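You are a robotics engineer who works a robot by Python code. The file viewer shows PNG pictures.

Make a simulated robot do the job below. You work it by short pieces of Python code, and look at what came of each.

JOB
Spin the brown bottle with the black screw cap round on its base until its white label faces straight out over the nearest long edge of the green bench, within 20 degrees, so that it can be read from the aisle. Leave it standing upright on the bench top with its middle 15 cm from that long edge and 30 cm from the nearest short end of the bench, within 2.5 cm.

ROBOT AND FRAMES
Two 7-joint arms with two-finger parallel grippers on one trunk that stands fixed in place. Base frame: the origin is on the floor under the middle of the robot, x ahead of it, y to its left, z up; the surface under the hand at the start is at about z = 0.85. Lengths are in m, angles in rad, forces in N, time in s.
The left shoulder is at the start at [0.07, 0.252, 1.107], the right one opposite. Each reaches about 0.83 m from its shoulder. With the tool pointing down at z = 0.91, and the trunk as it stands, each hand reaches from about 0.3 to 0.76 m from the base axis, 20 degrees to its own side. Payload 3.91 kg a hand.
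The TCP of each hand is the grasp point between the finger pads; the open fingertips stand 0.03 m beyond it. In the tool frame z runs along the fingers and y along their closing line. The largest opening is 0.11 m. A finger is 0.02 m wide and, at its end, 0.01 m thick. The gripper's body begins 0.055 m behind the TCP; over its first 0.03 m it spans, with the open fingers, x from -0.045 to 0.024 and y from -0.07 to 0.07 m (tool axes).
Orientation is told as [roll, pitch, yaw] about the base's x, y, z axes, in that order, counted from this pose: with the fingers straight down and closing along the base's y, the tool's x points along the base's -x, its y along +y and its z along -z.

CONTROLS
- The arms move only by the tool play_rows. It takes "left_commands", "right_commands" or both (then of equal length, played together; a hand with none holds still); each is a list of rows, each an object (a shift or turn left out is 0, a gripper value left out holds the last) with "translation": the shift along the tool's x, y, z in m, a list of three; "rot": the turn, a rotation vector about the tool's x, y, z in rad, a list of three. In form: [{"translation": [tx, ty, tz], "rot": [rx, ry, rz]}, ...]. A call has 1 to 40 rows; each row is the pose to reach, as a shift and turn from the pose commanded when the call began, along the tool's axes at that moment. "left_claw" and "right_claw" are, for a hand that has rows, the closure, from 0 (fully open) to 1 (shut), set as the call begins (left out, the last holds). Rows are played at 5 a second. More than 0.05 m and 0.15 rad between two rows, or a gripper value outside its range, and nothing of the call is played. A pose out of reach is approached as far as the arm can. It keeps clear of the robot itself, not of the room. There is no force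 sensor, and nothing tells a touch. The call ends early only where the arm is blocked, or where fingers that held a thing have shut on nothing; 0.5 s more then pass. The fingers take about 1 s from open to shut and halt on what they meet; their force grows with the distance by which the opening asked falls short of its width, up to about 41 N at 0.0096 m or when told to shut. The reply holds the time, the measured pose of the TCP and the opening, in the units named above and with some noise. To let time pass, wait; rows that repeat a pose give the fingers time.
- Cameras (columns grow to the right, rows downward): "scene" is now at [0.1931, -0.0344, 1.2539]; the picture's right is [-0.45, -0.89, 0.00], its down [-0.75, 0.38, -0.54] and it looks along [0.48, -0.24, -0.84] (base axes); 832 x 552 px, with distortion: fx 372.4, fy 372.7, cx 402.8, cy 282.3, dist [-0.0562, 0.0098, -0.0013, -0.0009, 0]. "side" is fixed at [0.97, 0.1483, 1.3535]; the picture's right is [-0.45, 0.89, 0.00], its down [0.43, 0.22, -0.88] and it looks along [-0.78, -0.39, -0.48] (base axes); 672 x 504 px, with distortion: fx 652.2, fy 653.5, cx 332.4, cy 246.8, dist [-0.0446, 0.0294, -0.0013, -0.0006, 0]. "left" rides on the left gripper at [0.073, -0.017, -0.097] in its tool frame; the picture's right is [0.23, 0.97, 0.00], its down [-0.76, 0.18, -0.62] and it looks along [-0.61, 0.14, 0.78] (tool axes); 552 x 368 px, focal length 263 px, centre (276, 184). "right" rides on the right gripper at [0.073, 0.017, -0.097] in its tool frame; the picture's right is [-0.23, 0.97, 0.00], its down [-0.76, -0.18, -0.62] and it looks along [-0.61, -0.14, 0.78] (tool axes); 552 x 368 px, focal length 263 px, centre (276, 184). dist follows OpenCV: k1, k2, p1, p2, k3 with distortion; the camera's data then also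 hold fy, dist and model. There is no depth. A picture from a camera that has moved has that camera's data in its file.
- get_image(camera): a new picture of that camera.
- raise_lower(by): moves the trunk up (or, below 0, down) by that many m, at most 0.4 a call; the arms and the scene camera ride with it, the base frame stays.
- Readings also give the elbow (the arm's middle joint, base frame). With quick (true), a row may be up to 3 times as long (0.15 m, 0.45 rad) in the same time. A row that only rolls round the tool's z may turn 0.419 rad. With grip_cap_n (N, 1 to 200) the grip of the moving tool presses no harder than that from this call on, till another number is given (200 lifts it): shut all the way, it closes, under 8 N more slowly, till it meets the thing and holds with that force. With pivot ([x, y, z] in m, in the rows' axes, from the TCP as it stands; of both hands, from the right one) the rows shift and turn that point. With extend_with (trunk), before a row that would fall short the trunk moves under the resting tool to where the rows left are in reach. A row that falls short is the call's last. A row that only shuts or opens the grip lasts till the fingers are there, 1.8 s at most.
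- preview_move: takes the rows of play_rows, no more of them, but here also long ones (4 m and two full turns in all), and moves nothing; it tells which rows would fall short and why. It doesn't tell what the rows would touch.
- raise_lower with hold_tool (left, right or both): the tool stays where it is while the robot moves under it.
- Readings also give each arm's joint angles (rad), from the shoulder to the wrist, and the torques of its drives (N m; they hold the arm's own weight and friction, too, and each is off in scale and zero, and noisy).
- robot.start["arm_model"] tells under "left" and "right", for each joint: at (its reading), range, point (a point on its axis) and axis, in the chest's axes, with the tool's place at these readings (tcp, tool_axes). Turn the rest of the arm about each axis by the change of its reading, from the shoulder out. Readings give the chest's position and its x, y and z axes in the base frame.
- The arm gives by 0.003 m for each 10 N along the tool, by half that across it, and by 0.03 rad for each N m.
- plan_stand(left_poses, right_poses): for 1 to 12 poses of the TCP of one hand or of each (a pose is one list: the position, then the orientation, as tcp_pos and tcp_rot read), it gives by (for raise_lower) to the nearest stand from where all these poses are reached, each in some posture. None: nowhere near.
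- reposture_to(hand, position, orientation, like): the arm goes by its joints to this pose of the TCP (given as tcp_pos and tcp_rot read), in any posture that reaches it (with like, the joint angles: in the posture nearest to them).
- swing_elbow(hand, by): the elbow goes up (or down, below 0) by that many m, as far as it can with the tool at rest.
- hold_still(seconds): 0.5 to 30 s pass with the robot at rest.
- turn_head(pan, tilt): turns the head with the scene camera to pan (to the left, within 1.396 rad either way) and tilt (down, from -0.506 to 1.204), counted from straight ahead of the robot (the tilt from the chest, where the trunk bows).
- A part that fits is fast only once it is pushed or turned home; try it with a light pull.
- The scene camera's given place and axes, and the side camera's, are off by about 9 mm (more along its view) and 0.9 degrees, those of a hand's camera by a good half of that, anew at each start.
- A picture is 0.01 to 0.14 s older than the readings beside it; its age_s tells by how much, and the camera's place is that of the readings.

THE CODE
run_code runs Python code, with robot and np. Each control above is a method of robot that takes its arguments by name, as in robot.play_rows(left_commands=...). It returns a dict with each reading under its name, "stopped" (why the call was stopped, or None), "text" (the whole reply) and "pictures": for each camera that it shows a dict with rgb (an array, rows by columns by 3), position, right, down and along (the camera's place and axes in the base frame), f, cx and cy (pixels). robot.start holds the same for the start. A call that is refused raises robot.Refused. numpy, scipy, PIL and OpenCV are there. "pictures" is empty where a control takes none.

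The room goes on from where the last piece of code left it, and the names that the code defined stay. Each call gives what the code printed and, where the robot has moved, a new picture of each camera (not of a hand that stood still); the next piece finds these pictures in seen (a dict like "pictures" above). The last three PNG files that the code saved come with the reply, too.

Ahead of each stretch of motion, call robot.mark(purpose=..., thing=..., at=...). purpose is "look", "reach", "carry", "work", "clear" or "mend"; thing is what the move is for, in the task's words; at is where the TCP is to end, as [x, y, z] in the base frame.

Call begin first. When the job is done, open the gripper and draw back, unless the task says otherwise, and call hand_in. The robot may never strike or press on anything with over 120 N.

Request:
begin()

```text
The code runs in /workdir/runs/start0.
time_s: 0.0
left_tcp_pos: [0.4316, 0.0091, 1.1132]
left_tcp_rot: [0.0, 0.001, -0.001]
left_finger_gap: 0.1102
left_joint angles: [2.262, 0.192, -1.187, 1.651, 1.798, -1.967, 1.539]
left_joint torques: [16.41, 0.12, 7.88, 0.36, -0.07, 0.08, 0.02]
left_elbow: [0.3969, 0.2894, 1.179]
right_tcp_pos: [0.3547, -0.349, 1.1428]
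right_tcp_rot: [-0.001, -0.001, 0.0]
right_finger_gap: 0.1099
right_joint angles: [0.499, 2.176, 0.438, 2.077, 2.293, -1.59, 0.656]
right_joint torques: [6.21, 9.31, 6.63, -5.3, -0.09, -0.06, 0.05]
right_elbow: [0.0979, -0.5164, 1.3076]
trunk travel left (down, up): [-0.372, 0.142]
chest position: [0.0517, 0.0005, 1.1174]
chest axes: [[0.8728, 0.0, -0.488], [0.0, 1.0, 0.0], [0.488, 0.0, 0.8728]]
head pan, tilt: [-0.468, 1.004]
at 0 s; pictures: scene, right, left, side
```

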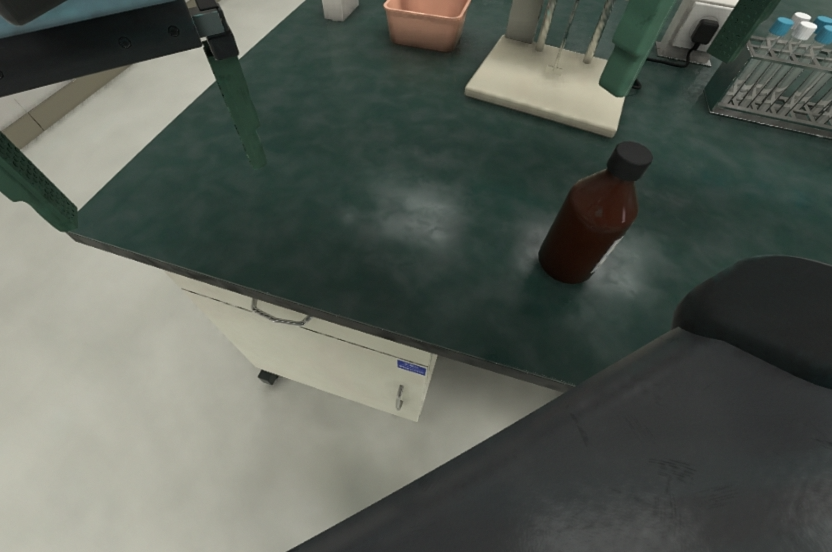

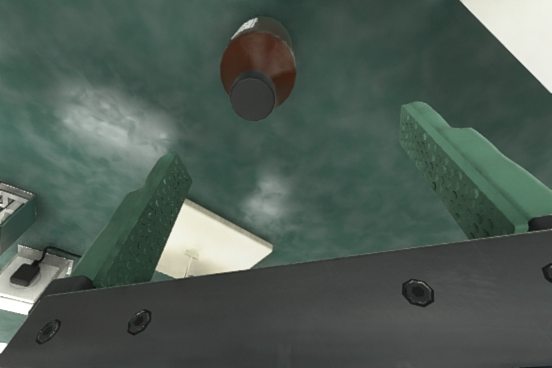

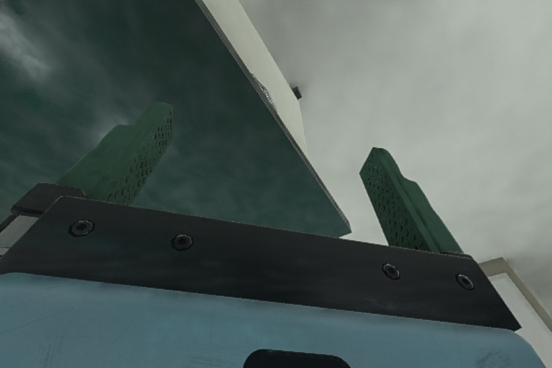

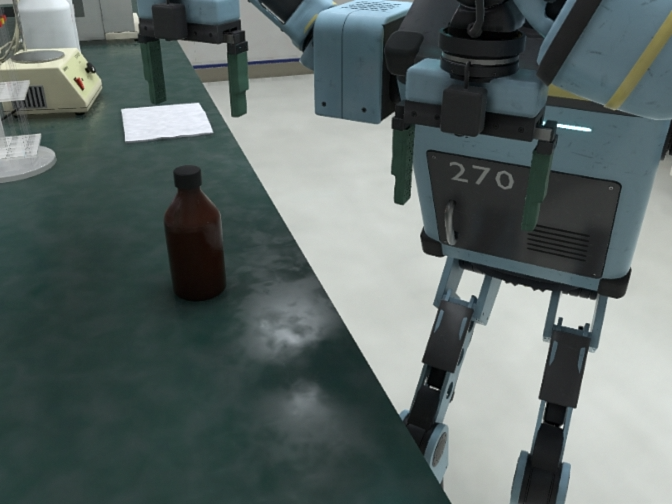

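```python
import cv2, numpy as np
from PIL import Image
S=robot.start
print(S.keys())
for k,p in S['pictures'].items():
    print(k,{a:(b if a!='rgb' else b.shape) for a,b in p.items()})
    Image.fromarray(p['rgb']).save(f's_{k}.png')
print(S['arm_model'])
def up(p,box,s,name,gain=1.0):
    im=p['rgb'][box[1]:box[3],box[0]:box[2]]
    im=np.clip(255*(im/255.)**(1/gain),0,255).astype(np.uint8)
    im=cv2.resize(im,None,fx=s,fy=s,interpolation=cv2.INTER_CUBIC)
    Image.fromarray(im).save(name)
P=S['pictures']
up(P['scene'],(0,0,832,552),2,'a.png',1.4)
up(P['side'],(0,0,672,504),2,'b.png',1.4)
up(P['right'],(176,0,336,140),6,'c.png',1.4)
```

```text
dict_keys(['stopped', 'text', 'time_s', 'left_tcp_pos', 'left_tcp_rot', 'left_finger_gap', 'left_joint angles', 'left_joint torques', 'left_elbow', 'right_tcp_pos', 'right_tcp_rot', 'right_finger_gap', 'right_joint angles', 'right_joint torques', 'right_elbow', 'trunk travel left (down, up)', 'chest position', 'chest axes', 'head pan, tilt', 'pictures', 'arm_model'])
scene {'position': array([ 0.1931, -0.0344,  1.2539]), 'right': array([-0.4513, -0.8924,  0.    ]), 'down': array([-0.7529,  0.3808, -0.5368]), 'along': array([ 0.479 , -0.2423, -0.8437]), 'f': 372.4, 'cx': 402.8, 'cy': 282.3, 'fy': 372.7, 'dist': array([-0.0562,  0.0098, -0.0013, -0.0009,  0.    ]), 'model': 'radial', 'age_s': 0.038, 'rgb': (552, 832, 3)}
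right {'position': array([ 0.2826, -0.3309,  1.2388]), 'right': array([2.268e-01, 9.739e-01, 2.000e-04]), 'down': array([ 0.7608, -0.1774,  0.6242]), 'along': array([ 0.6081, -0.1415, -0.7812]), 'f': 262.9, 'cx': 276.0, 'cy': 184.0, 'age_s': 0.054, 'rgb': (368, 552, 3)}
left {'position': array([ 0.3611, -0.0077,  1.209 ]), 'right': array([-0.2279,  0.9737, -0.0018]), 'down': array([0.7615, 0.1793, 0.6229]), 'along': array([ 0.6068,  0.1405, -0.7822]), 'f': 262.9, 'cx': 276.0, 'cy': 184.0, 'age_s': 0.041, 'rgb': (368, 552, 3)}
side {'position': array([0.97  , 0.1483, 1.3535]), 'right': array([-0.4472,  0.8944,  0.    ]), 'down': array([ 0.4322,  0.2161, -0.8755]), 'along': array([-0.783 , -0.3915, -0.4832]), 'f': 652.2, 'cx': 332.4, 'cy': 246.8, 'fy': 653.5, 'dist': array([-0.0446,  0.0294, -0.0013, -0.0006,  0.    ]), 'model': 'radial', 'age_s': 0.052, 'rgb': (504, 672, 3)}
{'left': {'at': [2.26125, 0.19251, -1.18613, 1.65178, 1.79839, -1.96646, 1.5399], 'range': [[-1.15192, 2.96706], [-0.40143, 2.56563], [-2.56563, 2.56563], [0.03491, 2.51327], [-2.86234, 2.86234], [-2.00713, 2.00713], [-3.00197, 3.00197]], 'point': [[0.02, 0.182, 0.0], [0.02, 0.252, 0.0], [0.0956, 0.2711, 0.0624], [0.2688, 0.2884, 0.2201], [0.2751, 0.2012, 0.2742], [0.241, 0.0086, 0.3474], [0.2679, 0.0086, 0.2994]], 'axis': [[0.0, -1.0, 0.0], [-0.6368, 0.0, 0.771], [-0.7568, -0.1913, -0.6251], [0.6456, -0.3684, -0.6689], [0.1632, 0.9223, -0.3504], [-0.8724, -0.031, -0.4878], [-0.488, 0.0, 0.8728]], 'slides': [False, False, False, False, False, False, False], 'tcp': [0.3338, 0.0086, 0.1816], 'tool_axes': [[-0.8728, -0.0001, -0.488], [0.0, 1.0, 0.0], [0.488, 0.0, -0.8728]]}, 'right': {'at': [0.49882, 2.17643, 0.4379, 2.07712, 2.29354, -1.59052, 0.65572], 'range': [[-1.15192, 2.96706], [-0.40143, 2.56563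], [-2.56563, 2.56563], [0.03491, 2.51327], [-2.86234, 2.86234], [-2.00713, 2.00713], [-3.00197, 3.00197]], 'point': [[0.02, -0.182, 0.0], [0.02, -0.252, 0.0], [-0.0072, -0.3341, 0.0499], [-0.0518, -0.5184, 0.1885], [0.0173, -0.4765, 0.2522], [0.1597, -0.3491, 0.3366], [0.1866, -0.3491, 0.2886]], 'axis': [[0.0, -1.0, 0.0], [-0.8782, 0.0, -0.4783], [-0.2723, -0.8222, 0.4999], [-0.7286, 0.5155, 0.451], [0.6817, 0.6098, 0.4042], [0.5319, -0.7924, 0.2986], [0.4888, -0.0006, -0.8724]], 'slides': [False, False, False, False, False, False, False], 'tcp': [0.2525, -0.3492, 0.1708], 'tool_axes': [[-0.8724, -0.0003, -0.4888], [0.0, 1.0, -0.0007], [0.4888, -0.0006, -0.8724]]}}
at 0 s; pictures: a.png, b.png, c.png
```

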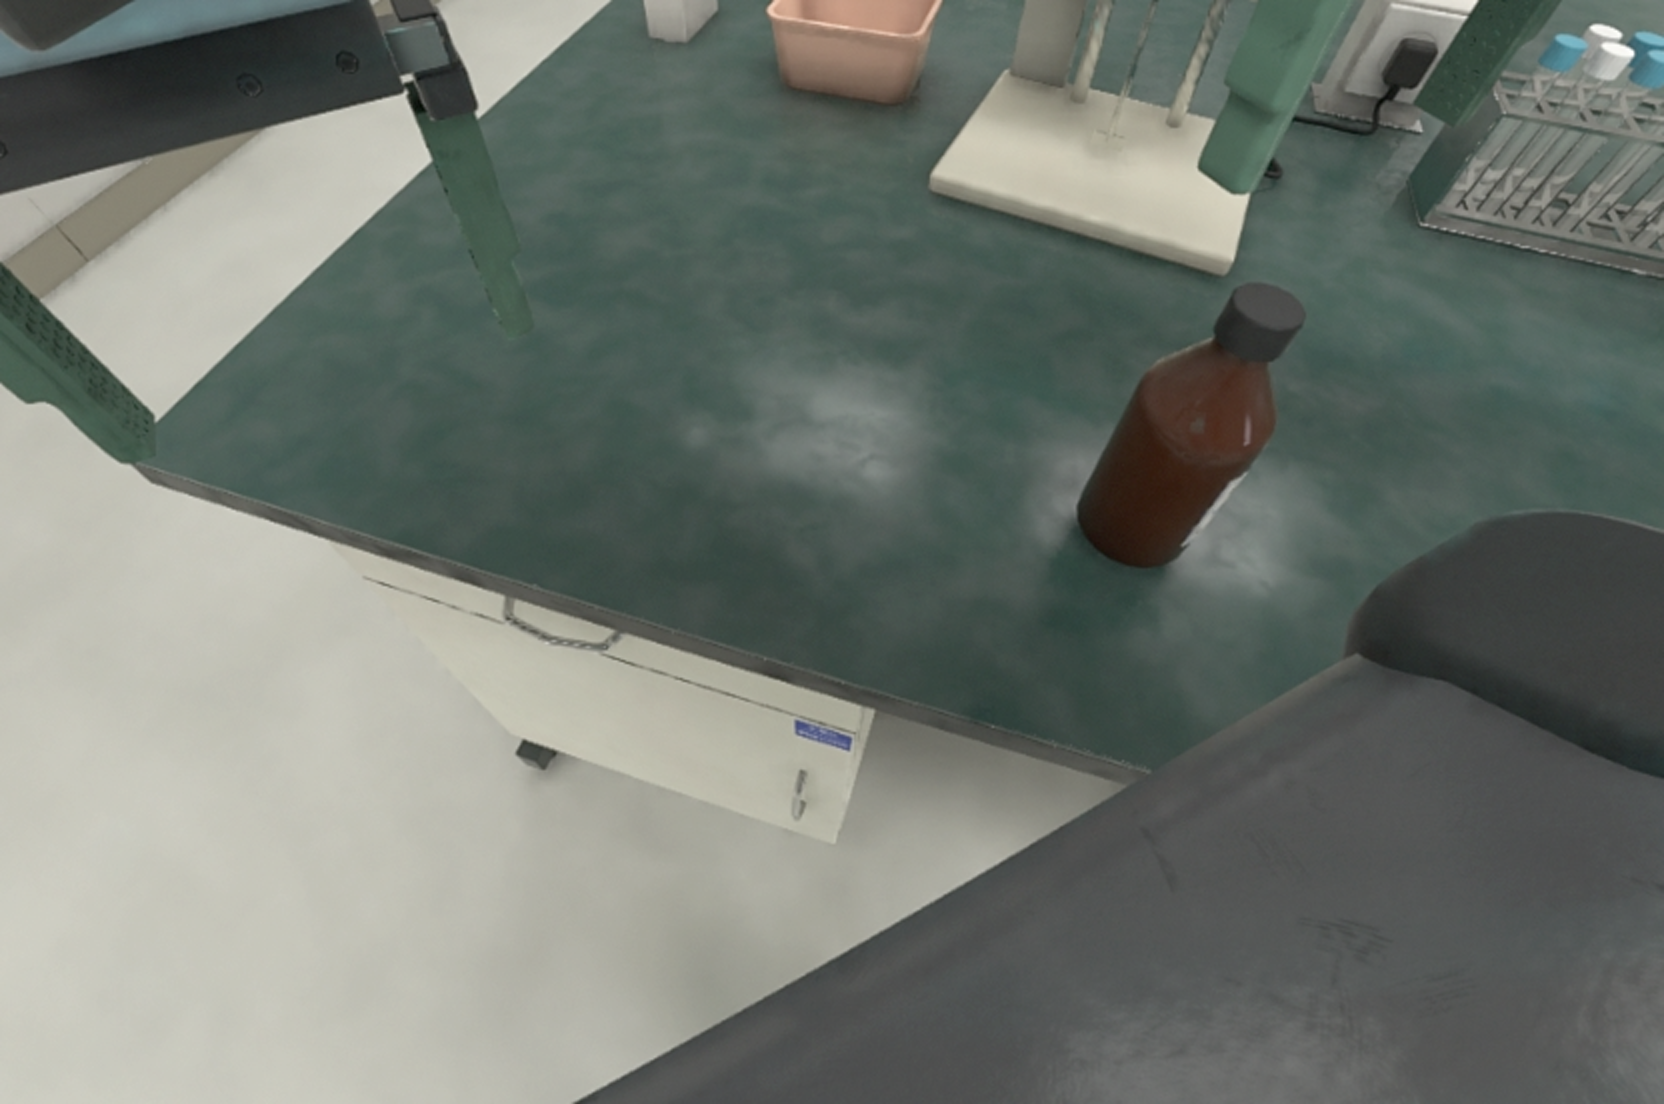

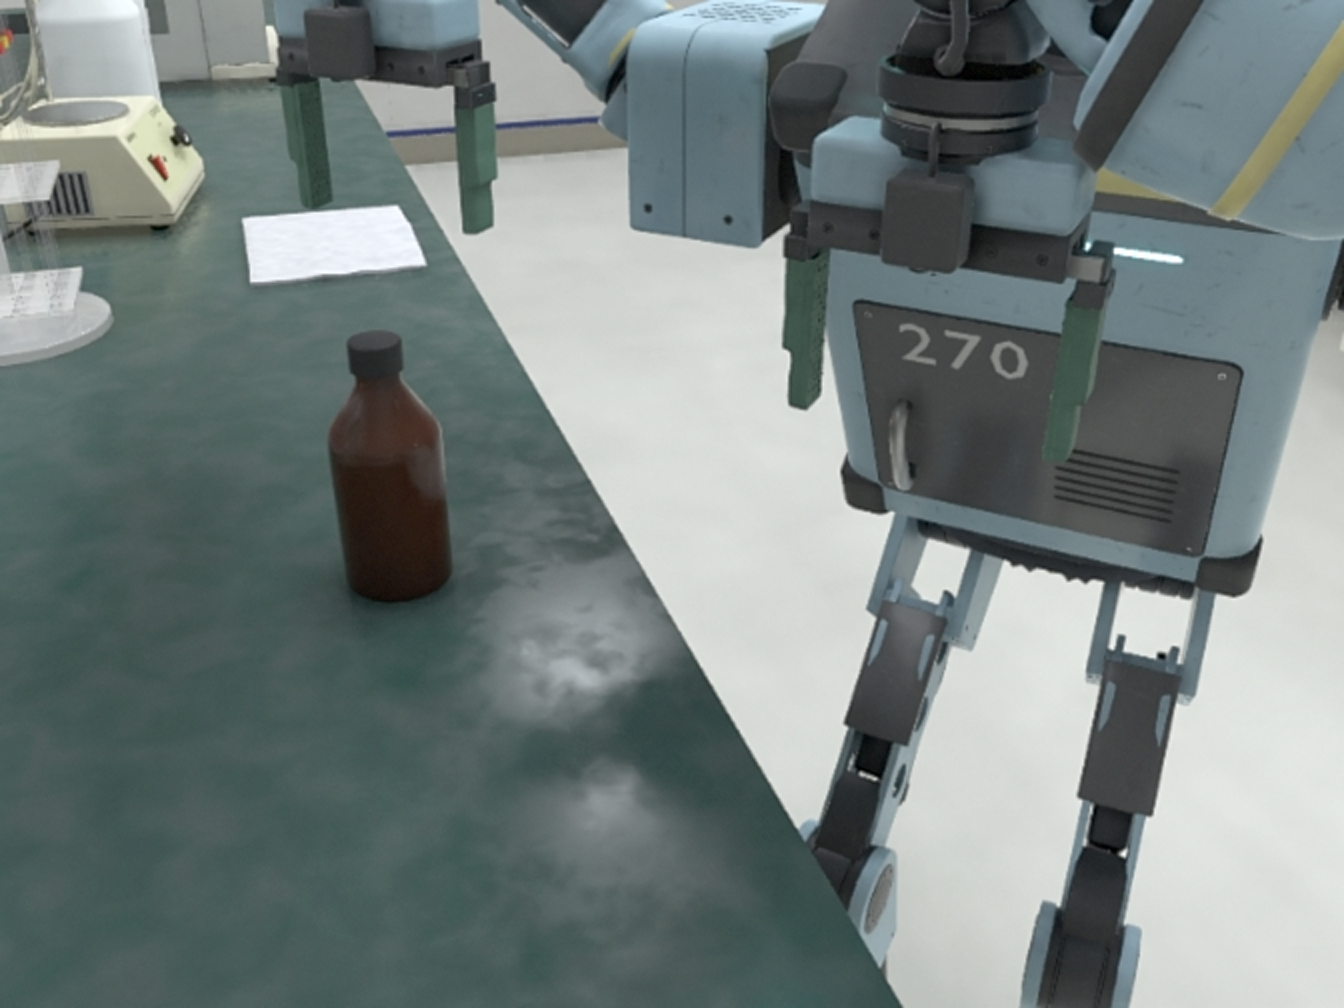

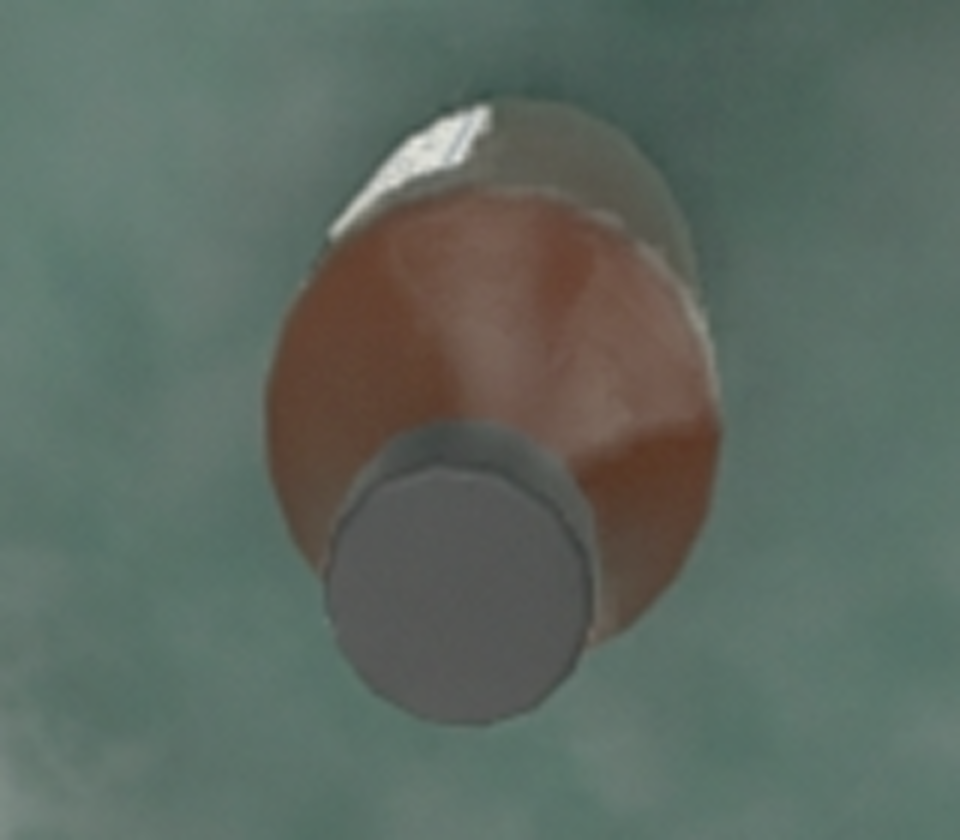

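```python
def Kd(p):
    K=np.array([[p['f'],0,p['cx']],[0,p.get('fy',p['f']),p['cy']],[0,0,1.]])
    return K,np.array(p.get('dist',np.zeros(5)),float)
def Rc(p): return np.array([p['right'],p['down'],p['along']],float)
def ray(p,uv):
    K,d=Kd(p)
    uv=np.atleast_2d(np.array(uv,float))
    n=cv2.undistortPointsIter(uv.reshape(-1,1,2),K,d,None,None,(3,100,1e-10)).reshape(-1,2)
    v=np.c_[n,np.ones(len(n))]@Rc(p)
    return v/np.linalg.norm(v,axis=1)[:,None]
def onz(p,uv,z=0.85):
    r=ray(p,uv);o=np.array(p['position'])
    return o+r*((z-o[2])/r[:,2])[:,None]
def proj(p,X):
    K,d=Kd(p);X=np.atleast_2d(np.array(X,float))
    c=(X-p['position'])@Rc(p).T
    return cv2.projectPoints(c,np.zeros(3),np.zeros(3),K,d)[0].reshape(-1,2)
def tri(obs):
    A=np.zeros((3,3));b=np.zeros(3)
    for p,uv in obs:
        r=ray(p,uv)[0];M=np.eye(3)-np.outer(r,r);A+=M;b+=M@p['position']
    X=np.linalg.solve(A,b)
    return X,[np.linalg.norm(np.cross(X-p['position'],ray(p,uv)[0])) for p,uv in obs]
np.set_printoptions(precision=4,suppress=True)
print('scene long',onz(P['scene'],[(75,233),(250,287.5),(435,343),(572,384)]))
print('scene short',onz(P['scene'],[(79,210),(200,96),(305,0)]))
print('side long',onz(P['side'],[(451,503),(350,337),(250,168),(180,42)]))
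print('left long',onz(P['left'],[(195,0),(270,113),(345,232)]))
print('right long',onz(P['right'],[(461,0),(551,95)]))
print('cap',tri([(P['scene'],(633.5,154)),(P['side'],(187,171)),(P['right'],(252.3,98.5))]))
up(P['left'],(150,0,450,300),4,'a.png',1.5)
up(P['scene'],(520,125,680,295),7,'b.png',1.5)
up(P['side'],(140,150,260,310),7,'c.png',1.5)
```

```text
scene long [[ 0.7146  0.2394  0.85  ]
 [ 0.5038  0.0284  0.85  ]
 [ 0.3305 -0.1461  0.85  ]
 [ 0.2179 -0.2578  0.85  ]]
scene short [[ 0.7627  0.2333  0.85  ]
 [ 0.9871  0.0091  0.85  ]
 [ 1.3246 -0.3183  0.85  ]]
side long [[ 0.5488  0.0622  0.85  ]
 [ 0.3572 -0.1329  0.85  ]
 [-0.0683 -0.5593  0.85  ]
 [-1.0043 -1.4754  0.85  ]]
left long [[ 0.4036 -0.0917  0.85  ]
 [ 0.5146  0.0187  0.85  ]
 [ 0.7293  0.2224  0.85  ]]
right long [[ 0.3577 -0.1177  0.85  ]
 [ 0.5129  0.0363  0.85  ]]
cap (array([ 0.3539, -0.3673,  1.0293]), [np.float64(0.00476943851567258), np.float64(0.004333869989271085), np.float64(0.0010464852345463704)])
at 0 s; pictures: a.png, b.png, c.png
```

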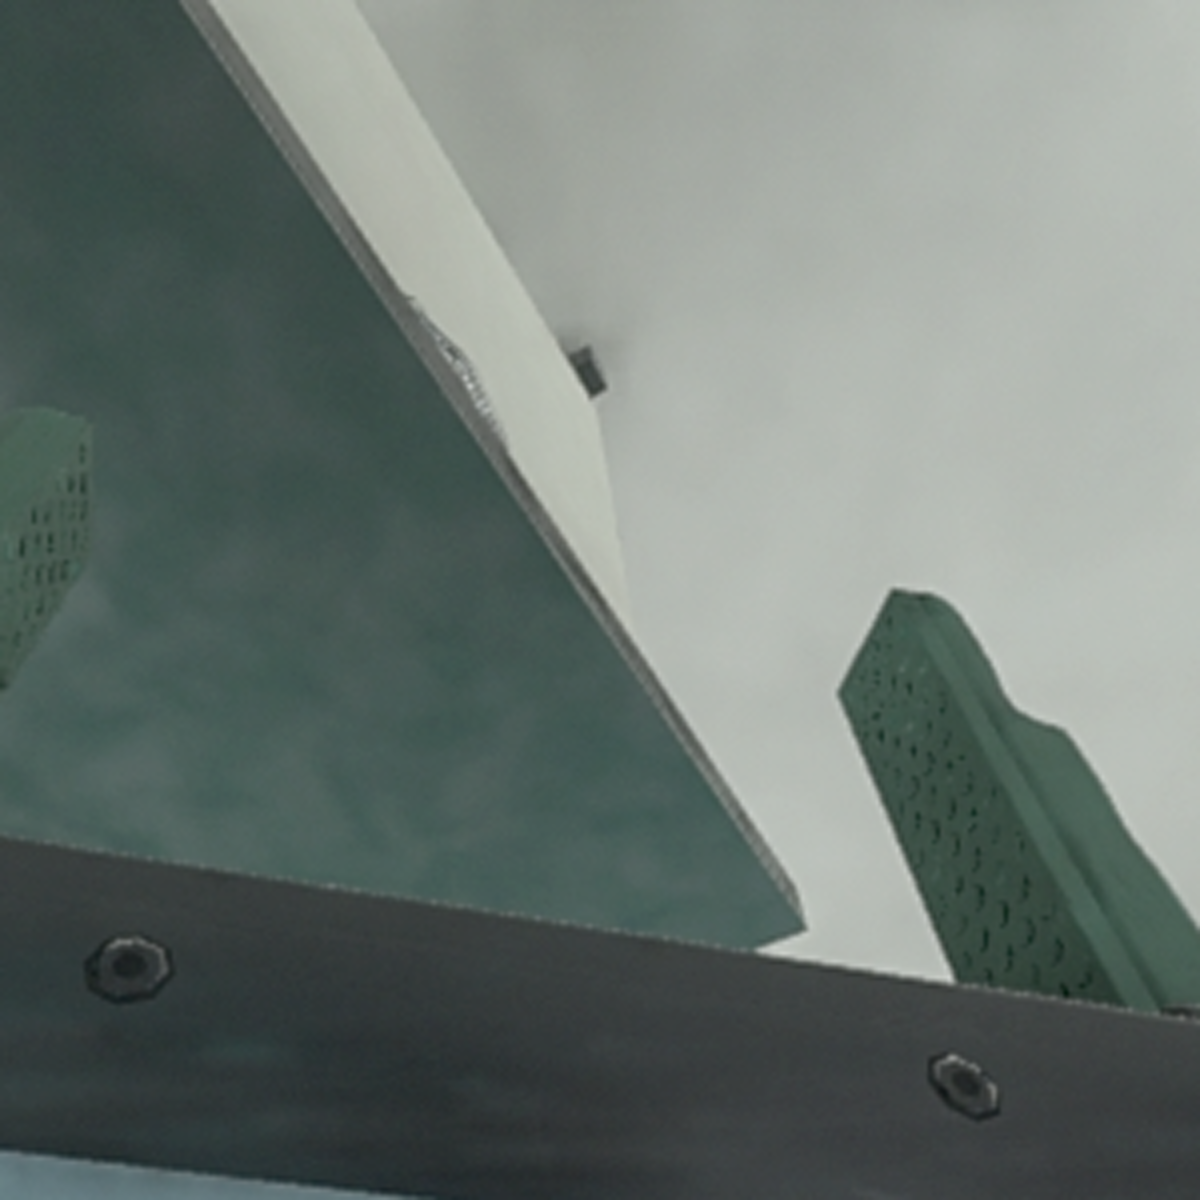

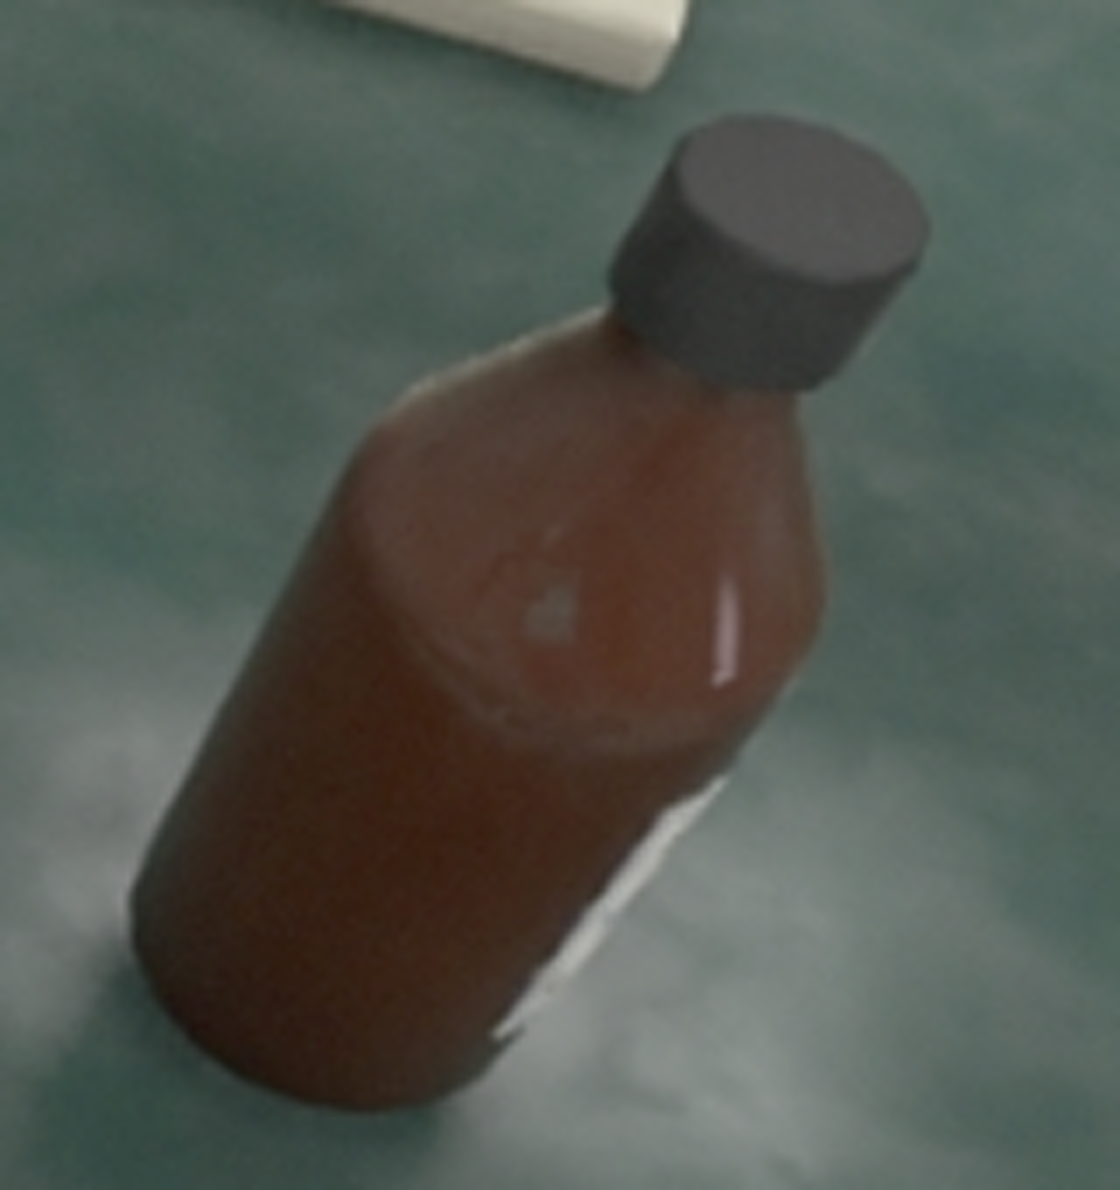

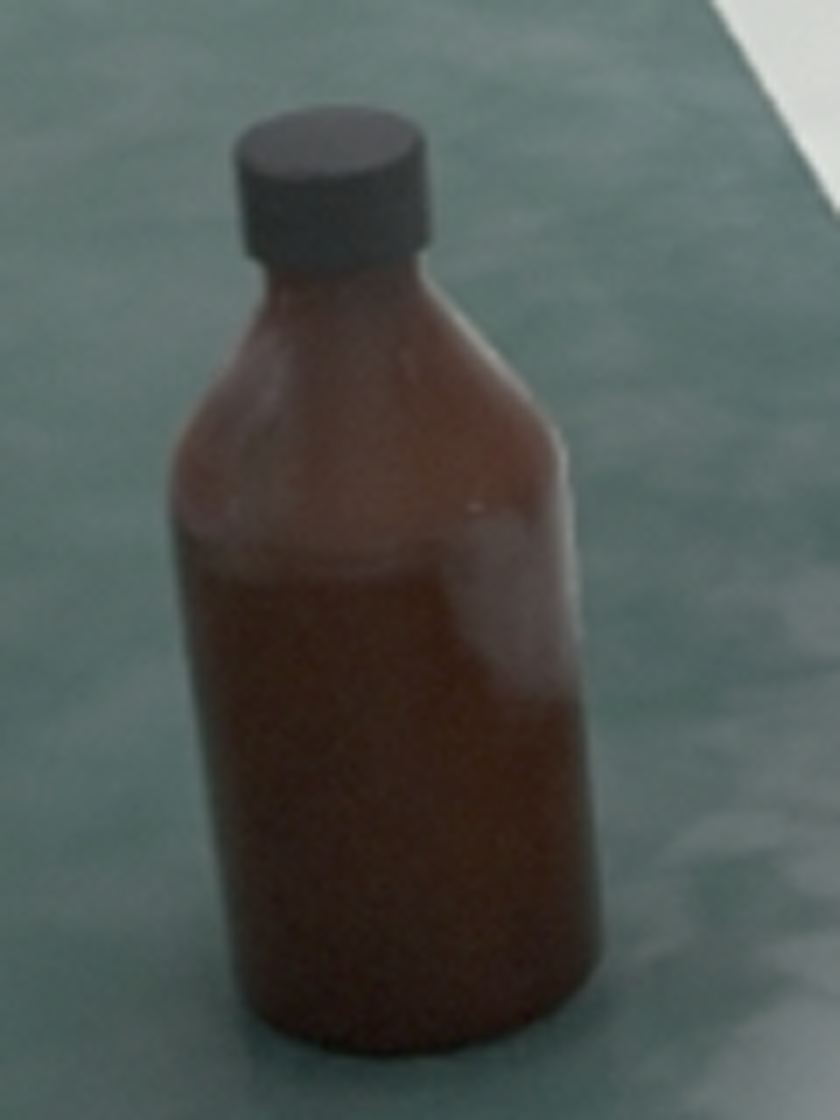

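```python
def avg(cam,n=6):
    ps=[robot.get_image(camera=cam)['pictures'][cam] for _ in range(n)]
    q=dict(ps[0])
    q['rgb']=np.mean([p['rgb'].astype(float) for p in ps],0)
    for k in ['position','right','down','along']: q[k]=np.mean([p[k] for p in ps],0)
    return q
A={c:avg(c) for c in ['scene','side','left','right']}
for c in A: print(c,A[c]['position'],A[c]['along'])
from scipy.ndimage import map_coordinates,gaussian_filter1d
def samp(im,pts):
    return np.stack([map_coordinates(im[...,k].astype(float),[pts[:,1],pts[:,0]],order=1,mode='nearest') for k in range(3)],1)
def edge(p,a,b,n=20,w=5,feat=lambda c:c[:,0]/(c.sum(1)+1e-6)):
    a=np.array(a,float);b=np.array(b,float);d=(b-a)/np.linalg.norm(b-a);nn=np.array([-d[1],d[0]])
    out=[];t=np.arange(-w,w+.01,.1)
    for s in np.linspace(0,1,n):
        c=a+(b-a)*s
        col=np.mean([samp(p['rgb'],c+d*k+np.outer(t,nn)) for k in (-2,-1,0,1,2)],0)
        g=np.abs(gaussian_filter1d(feat(col),7,order=1,mode='nearest'))
        out.append(c+nn*t[g.argmax()])
    return np.array(out)
lum=lambda c:c.sum(1)
E={}
E['scene','L']=np.r_[edge(A['scene'],(85,235),(250,288),8),edge(A['scene'],(260,291),(565,382),14)]
E['scene','S']=np.r_[edge(A['scene'],(83,206),(210,86),10,feat=lum),edge(A['scene'],(243,56),(300,4),5,feat=lum)]
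E['side','L']=np.r_[edge(A['side'],(395,410),(245,160),15,feat=lum),edge(A['side'],(226,124),(207,90),3,feat=lum)]
E['left','L']=edge(A['left'],(198,5),(347,227),20,w=4)
E['right','L']=edge(A['right'],(464,4),(547,91),12,feat=lum)
for k,e in E.items():
    X=onz(A[k[0]],e)[:,:2];m=X.mean(0);u,s,vt=np.linalg.svd(X-m)
    print(k,'ang',np.degrees(np.arctan2(vt[0,1],vt[0,0]))%180,'mean',m,'rms',s[1]/np.sqrt(len(X)),'x-y',(m[0]-m[1])/2**.5,'x+y',m.sum()/2**.5)
def show(p,box,s,name,pts=(),gain=1.5,lines=()):
    im=p['rgb'][box[1]:box[3],box[0]:box[2]]
    im=np.clip(255*(im/255.)**(1/gain),0,255).astype(np.uint8)
    im=cv2.resize(im,None,fx=s,fy=s,interpolation=cv2.INTER_CUBIC)
    T=lambda q:np.round((np.array(q)-box[:2]+.5)*s-.5).astype(np.int32)
    for q in pts: cv2.circle(im,tuple(int(v) for v in T(q)),2,(255,255,0),-1)
    for l in lines: cv2.polylines(im,[T(l)],False,(0,255,255),1)
    Image.fromarray(im).save(name)
show(A['scene'],(0,0,620,420),2,'a.png',np.r_[E['scene','L'],E['scene','S']])
show(A['left'],(150,0,450,300),4,'b.png',E['left','L'])
show(A['right'],(196,0,326,135),8,'c.png')
```

```text
scene [ 0.1931 -0.0344  1.2539] [ 0.479  -0.2423 -0.8437]
side [0.97   0.1483 1.3535] [-0.783  -0.3915 -0.4832]
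left [ 0.3611 -0.0077  1.209 ] [ 0.6068  0.1405 -0.7822]
right [ 0.2826 -0.3309  1.2388] [ 0.6081 -0.1415 -0.7812]
('scene', 'L') ang 44.98414409205736 mean [ 0.4427 -0.0336] rms 0.0002521808952027467 x-y 0.33679588099170094 x+y 0.28933727860185127
('scene', 'S') ang 135.5126637303365 mean [0.9897 0.0117] rms 0.0001377270953057293 x-y 0.691560414379424 x+y 0.7081085830724833
('side', 'L') ang 44.908051058693786 mean [ 0.1258 -0.3595] rms 8.585672383784228e-05 x-y 0.3431696563082542 x+y -0.16528250211850087
('left', 'L') ang 45.40352732600248 mean [0.5335 0.0386] rms 0.0001269031212020323 x-y 0.34994135265923376 x+y 0.4044807763989435
('right', 'L') ang 45.458877700475256 mean [ 0.4295 -0.0464] rms 5.670899348833052e-05 x-y 0.33653032929857074 x+y 0.2709395896247899
at 0 s; pictures: a.png, b.png, c.png
```

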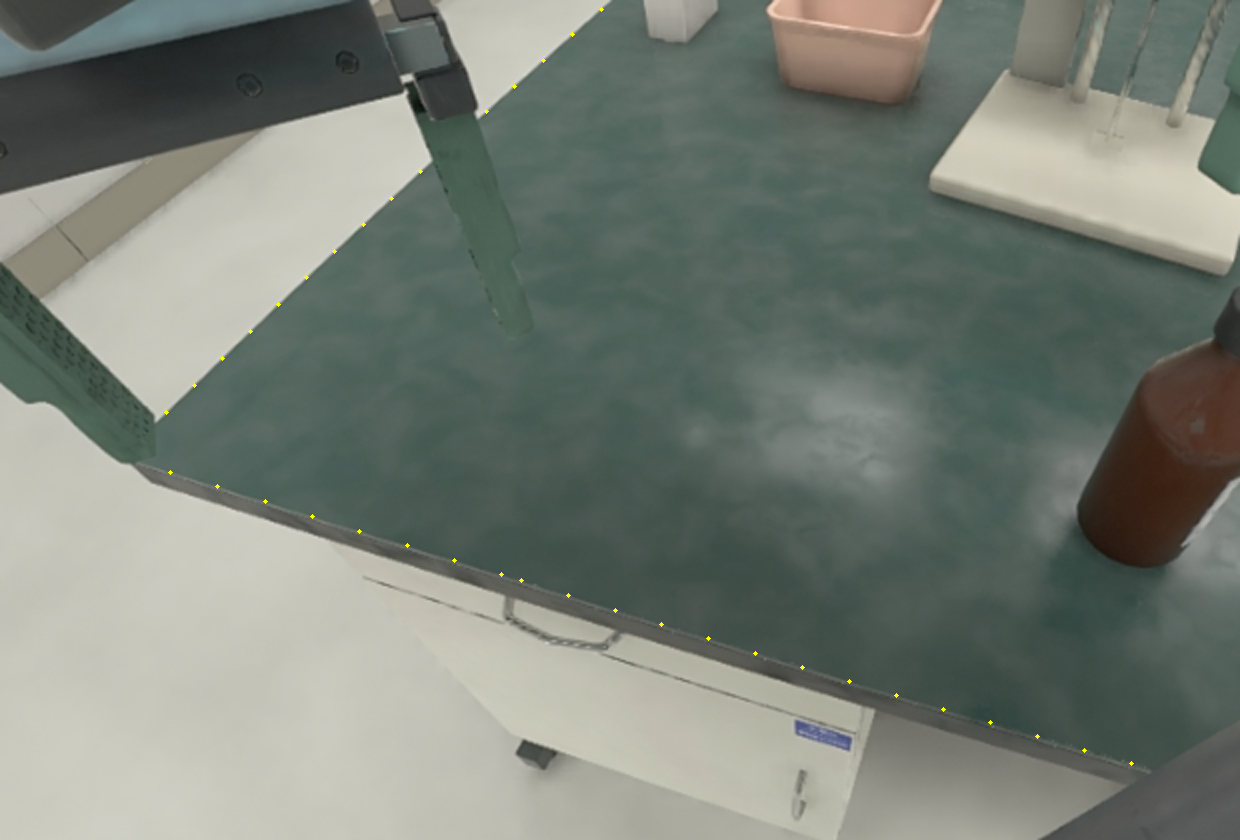

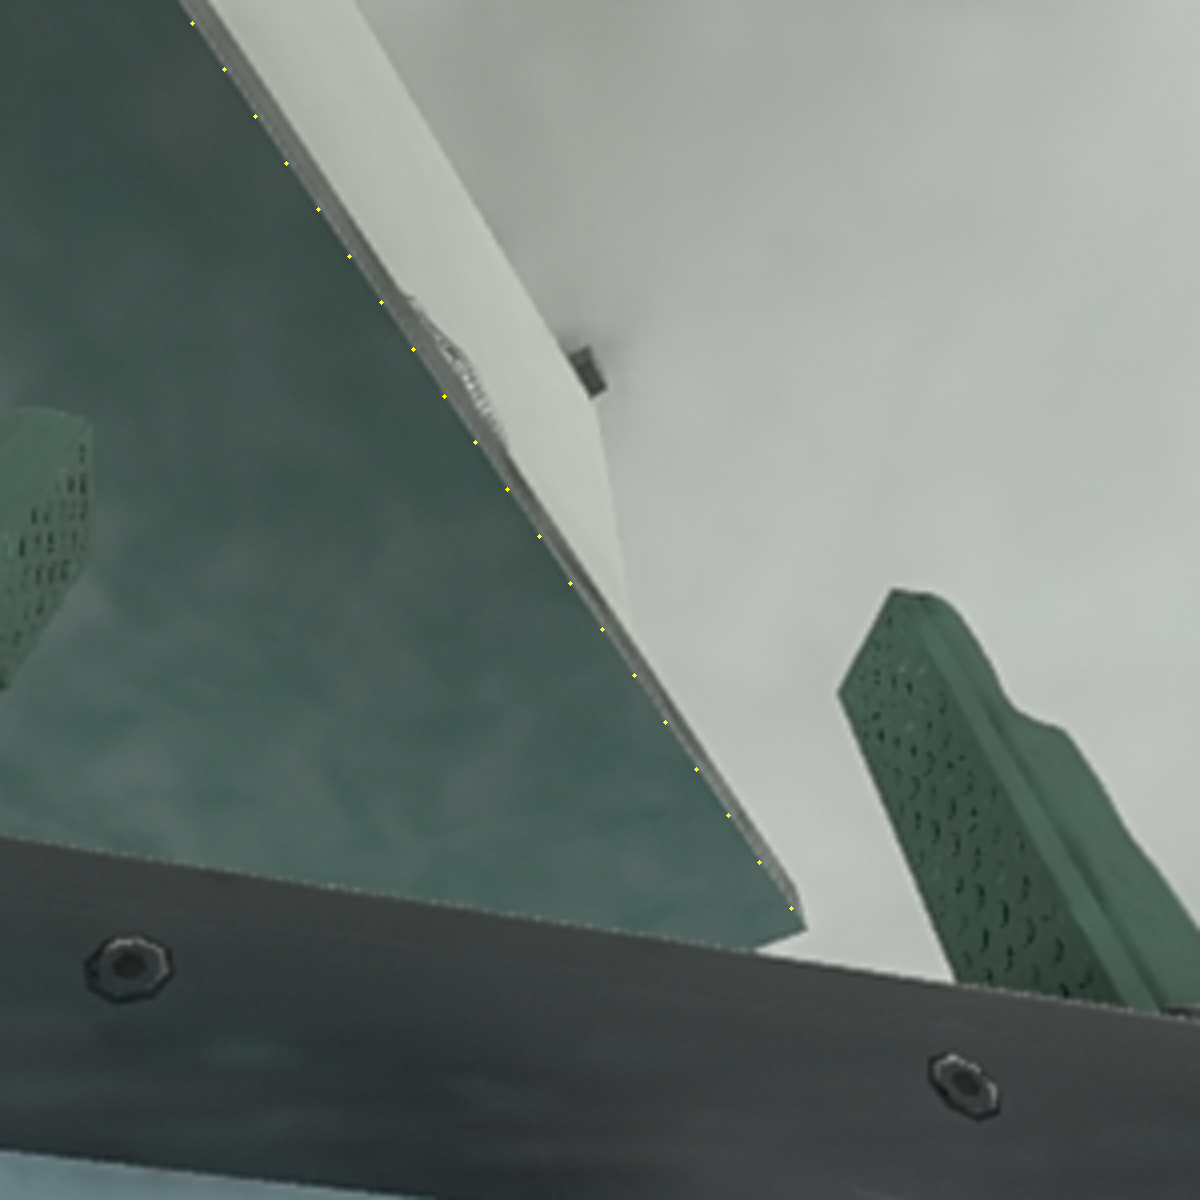

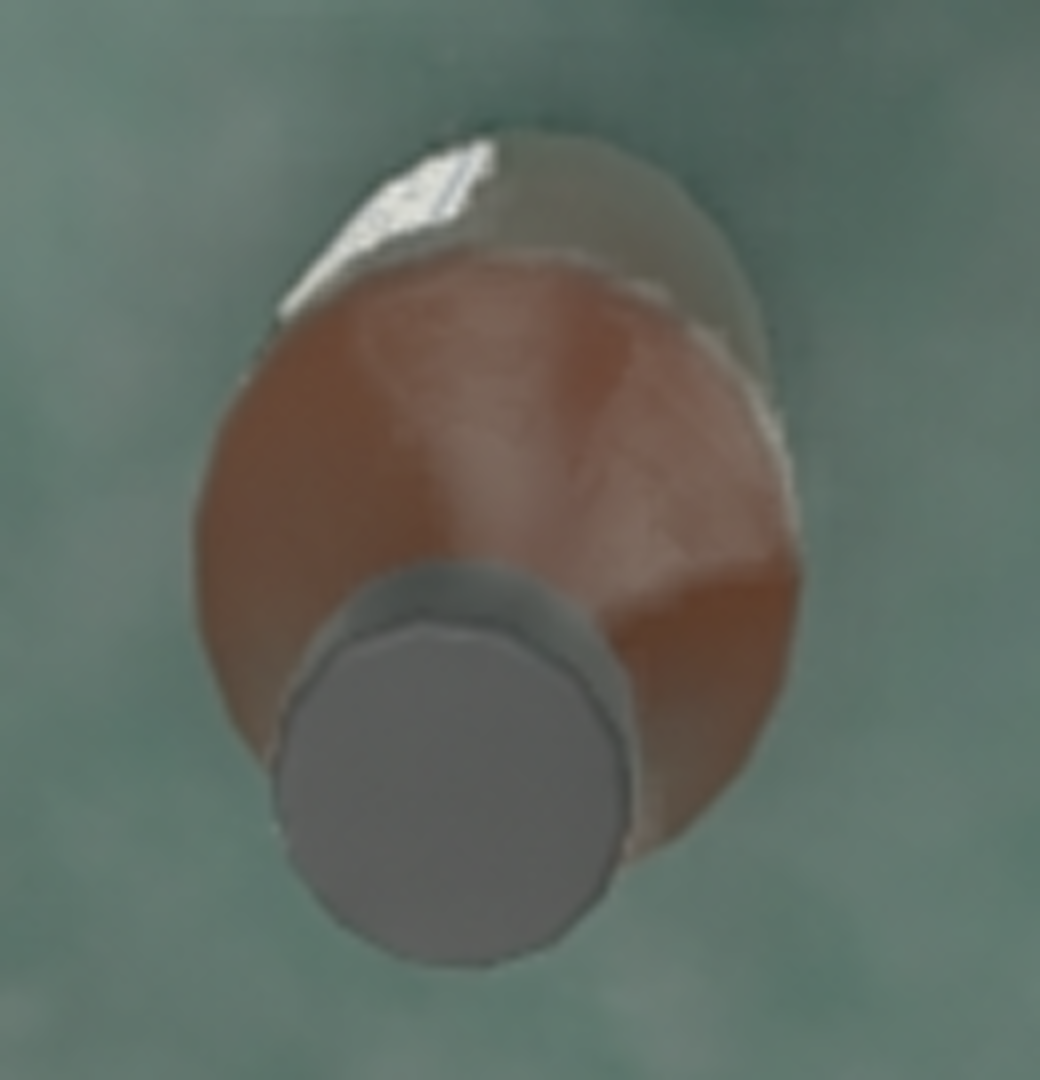

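```python
from scipy.optimize import least_squares
from scipy.spatial.transform import Rotation as Rot
def px(o,s,l): return np.array(o)+(np.array(l,float)+.5)/s-.5
B={}
B['scene','top']=px((520,125),7,[(678,165),(700,125),(765,113),(850,132),(915,190),(930,230),(905,270),(830,282),(750,260),(695,215)])
B['scene','capb']=px((520,125),7,[(610,275),(630,325),(700,375),(780,393),(825,382)])
B['scene','base']=px((520,125),7,[(130,910),(145,970),(210,1050),(290,1098),(370,1110),(440,1098),(480,1072)])
B['scene','sil']=px((520,125),7,[(345,480),(240,680),(150,860),(800,675),(740,760)])
B['side','top']=px((140,150),7,[(237,150),(270,117),(335,104),(400,113),(425,137),(390,168),(320,180),(260,172)])
B['side','capb']=px((140,150),7,[(247,252),(290,272),(340,275),(400,263),(430,240)])
B['side','base']=px((140,150),7,[(245,1005),(300,1042),(390,1054),(480,1043),(560,1008),(600,965)])
B['side','sil']=px((140,150),7,[(172,510),(205,750),(235,970),(572,490),(588,720),(602,940)])
B['right','top']=px((196,0),8,[(275,790),(295,705),(350,645),(430,620),(505,630),(575,680),(620,750),(628,820),(605,895),(550,945),(470,967),(390,957),(320,910),(288,850)])
B['right','base']=px((196,0),8,[(540,132),(620,148),(690,195),(740,270)])
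B['right','sh']=px((196,0),8,[(195,520),(215,420),(370,272),(480,250),(580,255),(690,315),(770,420),(800,570),(785,690),(730,795),(650,858),(210,650),(250,750)])
corner_left=px((150,0),4,[(805,929)])
E['left','S']=px((150,0),4,[(805,929),(757,948)])
cams=['scene','side','left','right']
def corr(p,e):
    q=dict(p);R=Rc(p)
    q['position']=p['position']+e[:3]@R
    R2=Rot.from_rotvec(e[3:]).as_matrix().T@R
    q['right'],q['down'],q['along']=R2
    return q
def circ_res(p,uv,c,z,r):
    th=np.linspace(0,2*np.pi,361)
    C=proj(p,np.c_[c[0]+r*np.cos(th),c[1]+r*np.sin(th),np.full(361,z)])
    out=[]
    for q in uv:
        i=np.linalg.norm(C[:-1]-q,axis=1).argmin();d=C[i+1]-C[i-1 if i else -2];d/=np.linalg.norm(d)
        out.append(d[0]*(q-C[i])[1]-d[1]*(q-C[i])[0])
    return np.array(out)
def line_res(p,uv,X0,d):
    n=np.cross(X0-p['position'],d);n/=np.linalg.norm(n)
    return ray(p,uv)@n*p['f']
def sil_res(p,uv,c,R):
    r=ray(p,uv);h=r[:,:2]/np.linalg.norm(r[:,:2],axis=1)[:,None];v=c-p['position'][:2]
    dist=np.abs(h[:,0]*v[1]-h[:,1]*v[0]);rng=np.linalg.norm(v)/np.linalg.norm(r[:,:2],axis=1)
    return (dist-R)/rng*p['f']
V={c:(c,A[c]) for c in cams}
def res(x):
    zb,ang,dL,dS,bx,by,R,hs,hc,ht,rc=x[:11];e={c:x[11+6*i:17+6*i] for i,c in enumerate(cams)}
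    Q={k:corr(p,e[c]) for k,(c,p) in V.items()}
    u=np.array([np.cos(ang),np.sin(ang),0]);v=np.array([np.sin(ang),-np.cos(ang),0])
    C=u*dS+v*dL+[0,0,zb];r=[[(zb-.85)/.006]]
    for c in cams:
        s=1 if c in('scene','side') else .55
        r.append(e[c]/(s*np.array([.005,.005,.008,.009,.009,.009])))
    for (c,k),uv in E.items(): r.append(line_res(Q[c],uv,C,u if k=='L' else v)/(.5*np.sqrt(len(uv)/2)))
    b=np.array([bx,by])
    for (c,k),uv in B.items():
        if k=='sil': r.append(sil_res(Q[c],uv,b,R))
        else:
            z,rr={'top':(ht,rc),'capb':(hc,rc),'base':(.003,R),'sh':(hs,R)}[k]
            r.append(circ_res(Q[c],uv,b,zb+z,rr)/(1.5 if k in('sh','base') else 1))
    return np.concatenate(r)
x0=np.r_[.85,np.pi/4,.34,.708,.354,-.367,.036,.12,.16,.18,.017,np.zeros(24)]
def fit():
    global F,EC
    F=least_squares(res,x0,x_scale=.01,diff_step=None)
    sd=np.sqrt(np.diag(np.linalg.inv(F.jac.T@F.jac)))
    for n,a,s in zip('zb ang dL dS bx by R hs hc ht rc'.split(),F.x,sd): print(n,round(a,4),'+-',round(s,4))
    EC={c:F.x[11+6*i:17+6*i] for i,c in enumerate(cams)};print(EC,F.cost)
fit()
Q={c:corr(A[c],EC[c]) for c in cams}
b=F.x[4:6]
def prof(p,uv,b):
    for q,r in zip(uv,ray(p,uv)):
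        t=(b-p['position'][:2])@r[:2]/(r[:2]@r[:2]);X=p['position']+t*r
        print(' r',round(np.linalg.norm(X[:2]-b),4),'z',round(X[2],4))
prof(Q['side'],px((140,150),7,[(268,300),(225,370),(185,430),(172,470),(172,510),(425,280),(490,355),(550,425),(567,455),(572,490)]),b)
def oncyl(p,uv,b,R):
    out=[]
    for r in ray(p,uv):
        o=p['position'][:2]-b;a=r[:2]@r[:2];bb=o@r[:2];D=bb*bb-a*(o@o-R*R)
        t=(-bb-np.sqrt(max(D,0)))/a;X=p['position']+t*r
        out.append((np.degrees(np.arctan2(X[1]-b[1],X[0]-b[0]))%360,X[2],D>0))
    return np.array(out)
print(oncyl(Q['right'],px((196,0),8,[(493,145),(490,172),(455,215),(280,310)]),b,F.x[6]))
print(oncyl(Q['scene'],px((520,125),7,[(668,808),(590,910),(495,1030),(725,778)]),b,F.x[6]))
print('corner left raw',onz(A['left'],corner_left))
def Rtool(rpy): return Rot.from_euler('xyz',rpy).as_matrix()@np.diag([-1.,1,-1])
def fpts(rd,h):
    g=rd[h+'_finger_gap']/2
    L=np.array([(sx*.01,sy*g,.03) for sx in(-1,1) for sy in (-1,1)])
    return np.array(rd[h+'_tcp_pos'])+L@Rtool(rd[h+'_tcp_rot']).T
FP=np.r_[fpts(S,'left'),fpts(S,'right')]
show(Q['right'],(0,0,552,368),2,'a.png',proj(Q['right'],FP[4:]))
show(Q['scene'],(0,0,832,300),2,'b.png',proj(Q['scene'],FP))
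show(Q['side'],(100,0,600,260),3,'c.png',proj(Q['side'],FP))
```

```text
zb 0.8541 +- 0.0038
ang 0.7893 +- 0.0037
dL 0.3458 +- 0.0024
dS 0.6824 +- 0.0065
bx 0.3546 +- 0.0027
by -0.37 +- 0.0025
R 0.0372 +- 0.0004
hs 0.1106 +- 0.0028
hc 0.1592 +- 0.0016
ht 0.1784 +- 0.0017
rc 0.0172 +- 0.0003
{'scene': array([ 0.0034, -0.0086,  0.004 , -0.0048,  0.0114, -0.0041]), 'side': array([ 0.0005,  0.0001,  0.0017, -0.0006, -0.001 , -0.0068]), 'left': array([ 0.004 ,  0.0007, -0.0033, -0.0028,  0.0048,  0.0037]), 'right': array([-0.0019, -0.0019,  0.0065, -0.0001, -0.0061, -0.0021])} 14.419545492077367
 r 0.0147 z 1.0024
 r 0.024 z 0.9892
 r 0.0327 z 0.9779
 r 0.036 z 0.9701
 r 0.037 z 0.9618
 r 0.0144 z 1.0036
 r 0.0251 z 0.9873
 r 0.0351 z 0.9719
 r 0.0379 z 0.9653
 r 0.0382 z 0.9578
[[173.2476   0.8758   1.    ]
 [171.1006   0.9047   1.    ]
 [174.2165   0.9399   1.    ]
 [213.6301   0.9355   0.    ]]
[[175.1129   0.9437   1.    ]
 [175.3594   0.9168   1.    ]
 [174.3246   0.8816   1.    ]
 [199.235    0.9412   0.    ]]
corner left raw [[0.7262 0.2339 0.85  ]]
at 0 s; pictures: a.png, b.png, c.png
```

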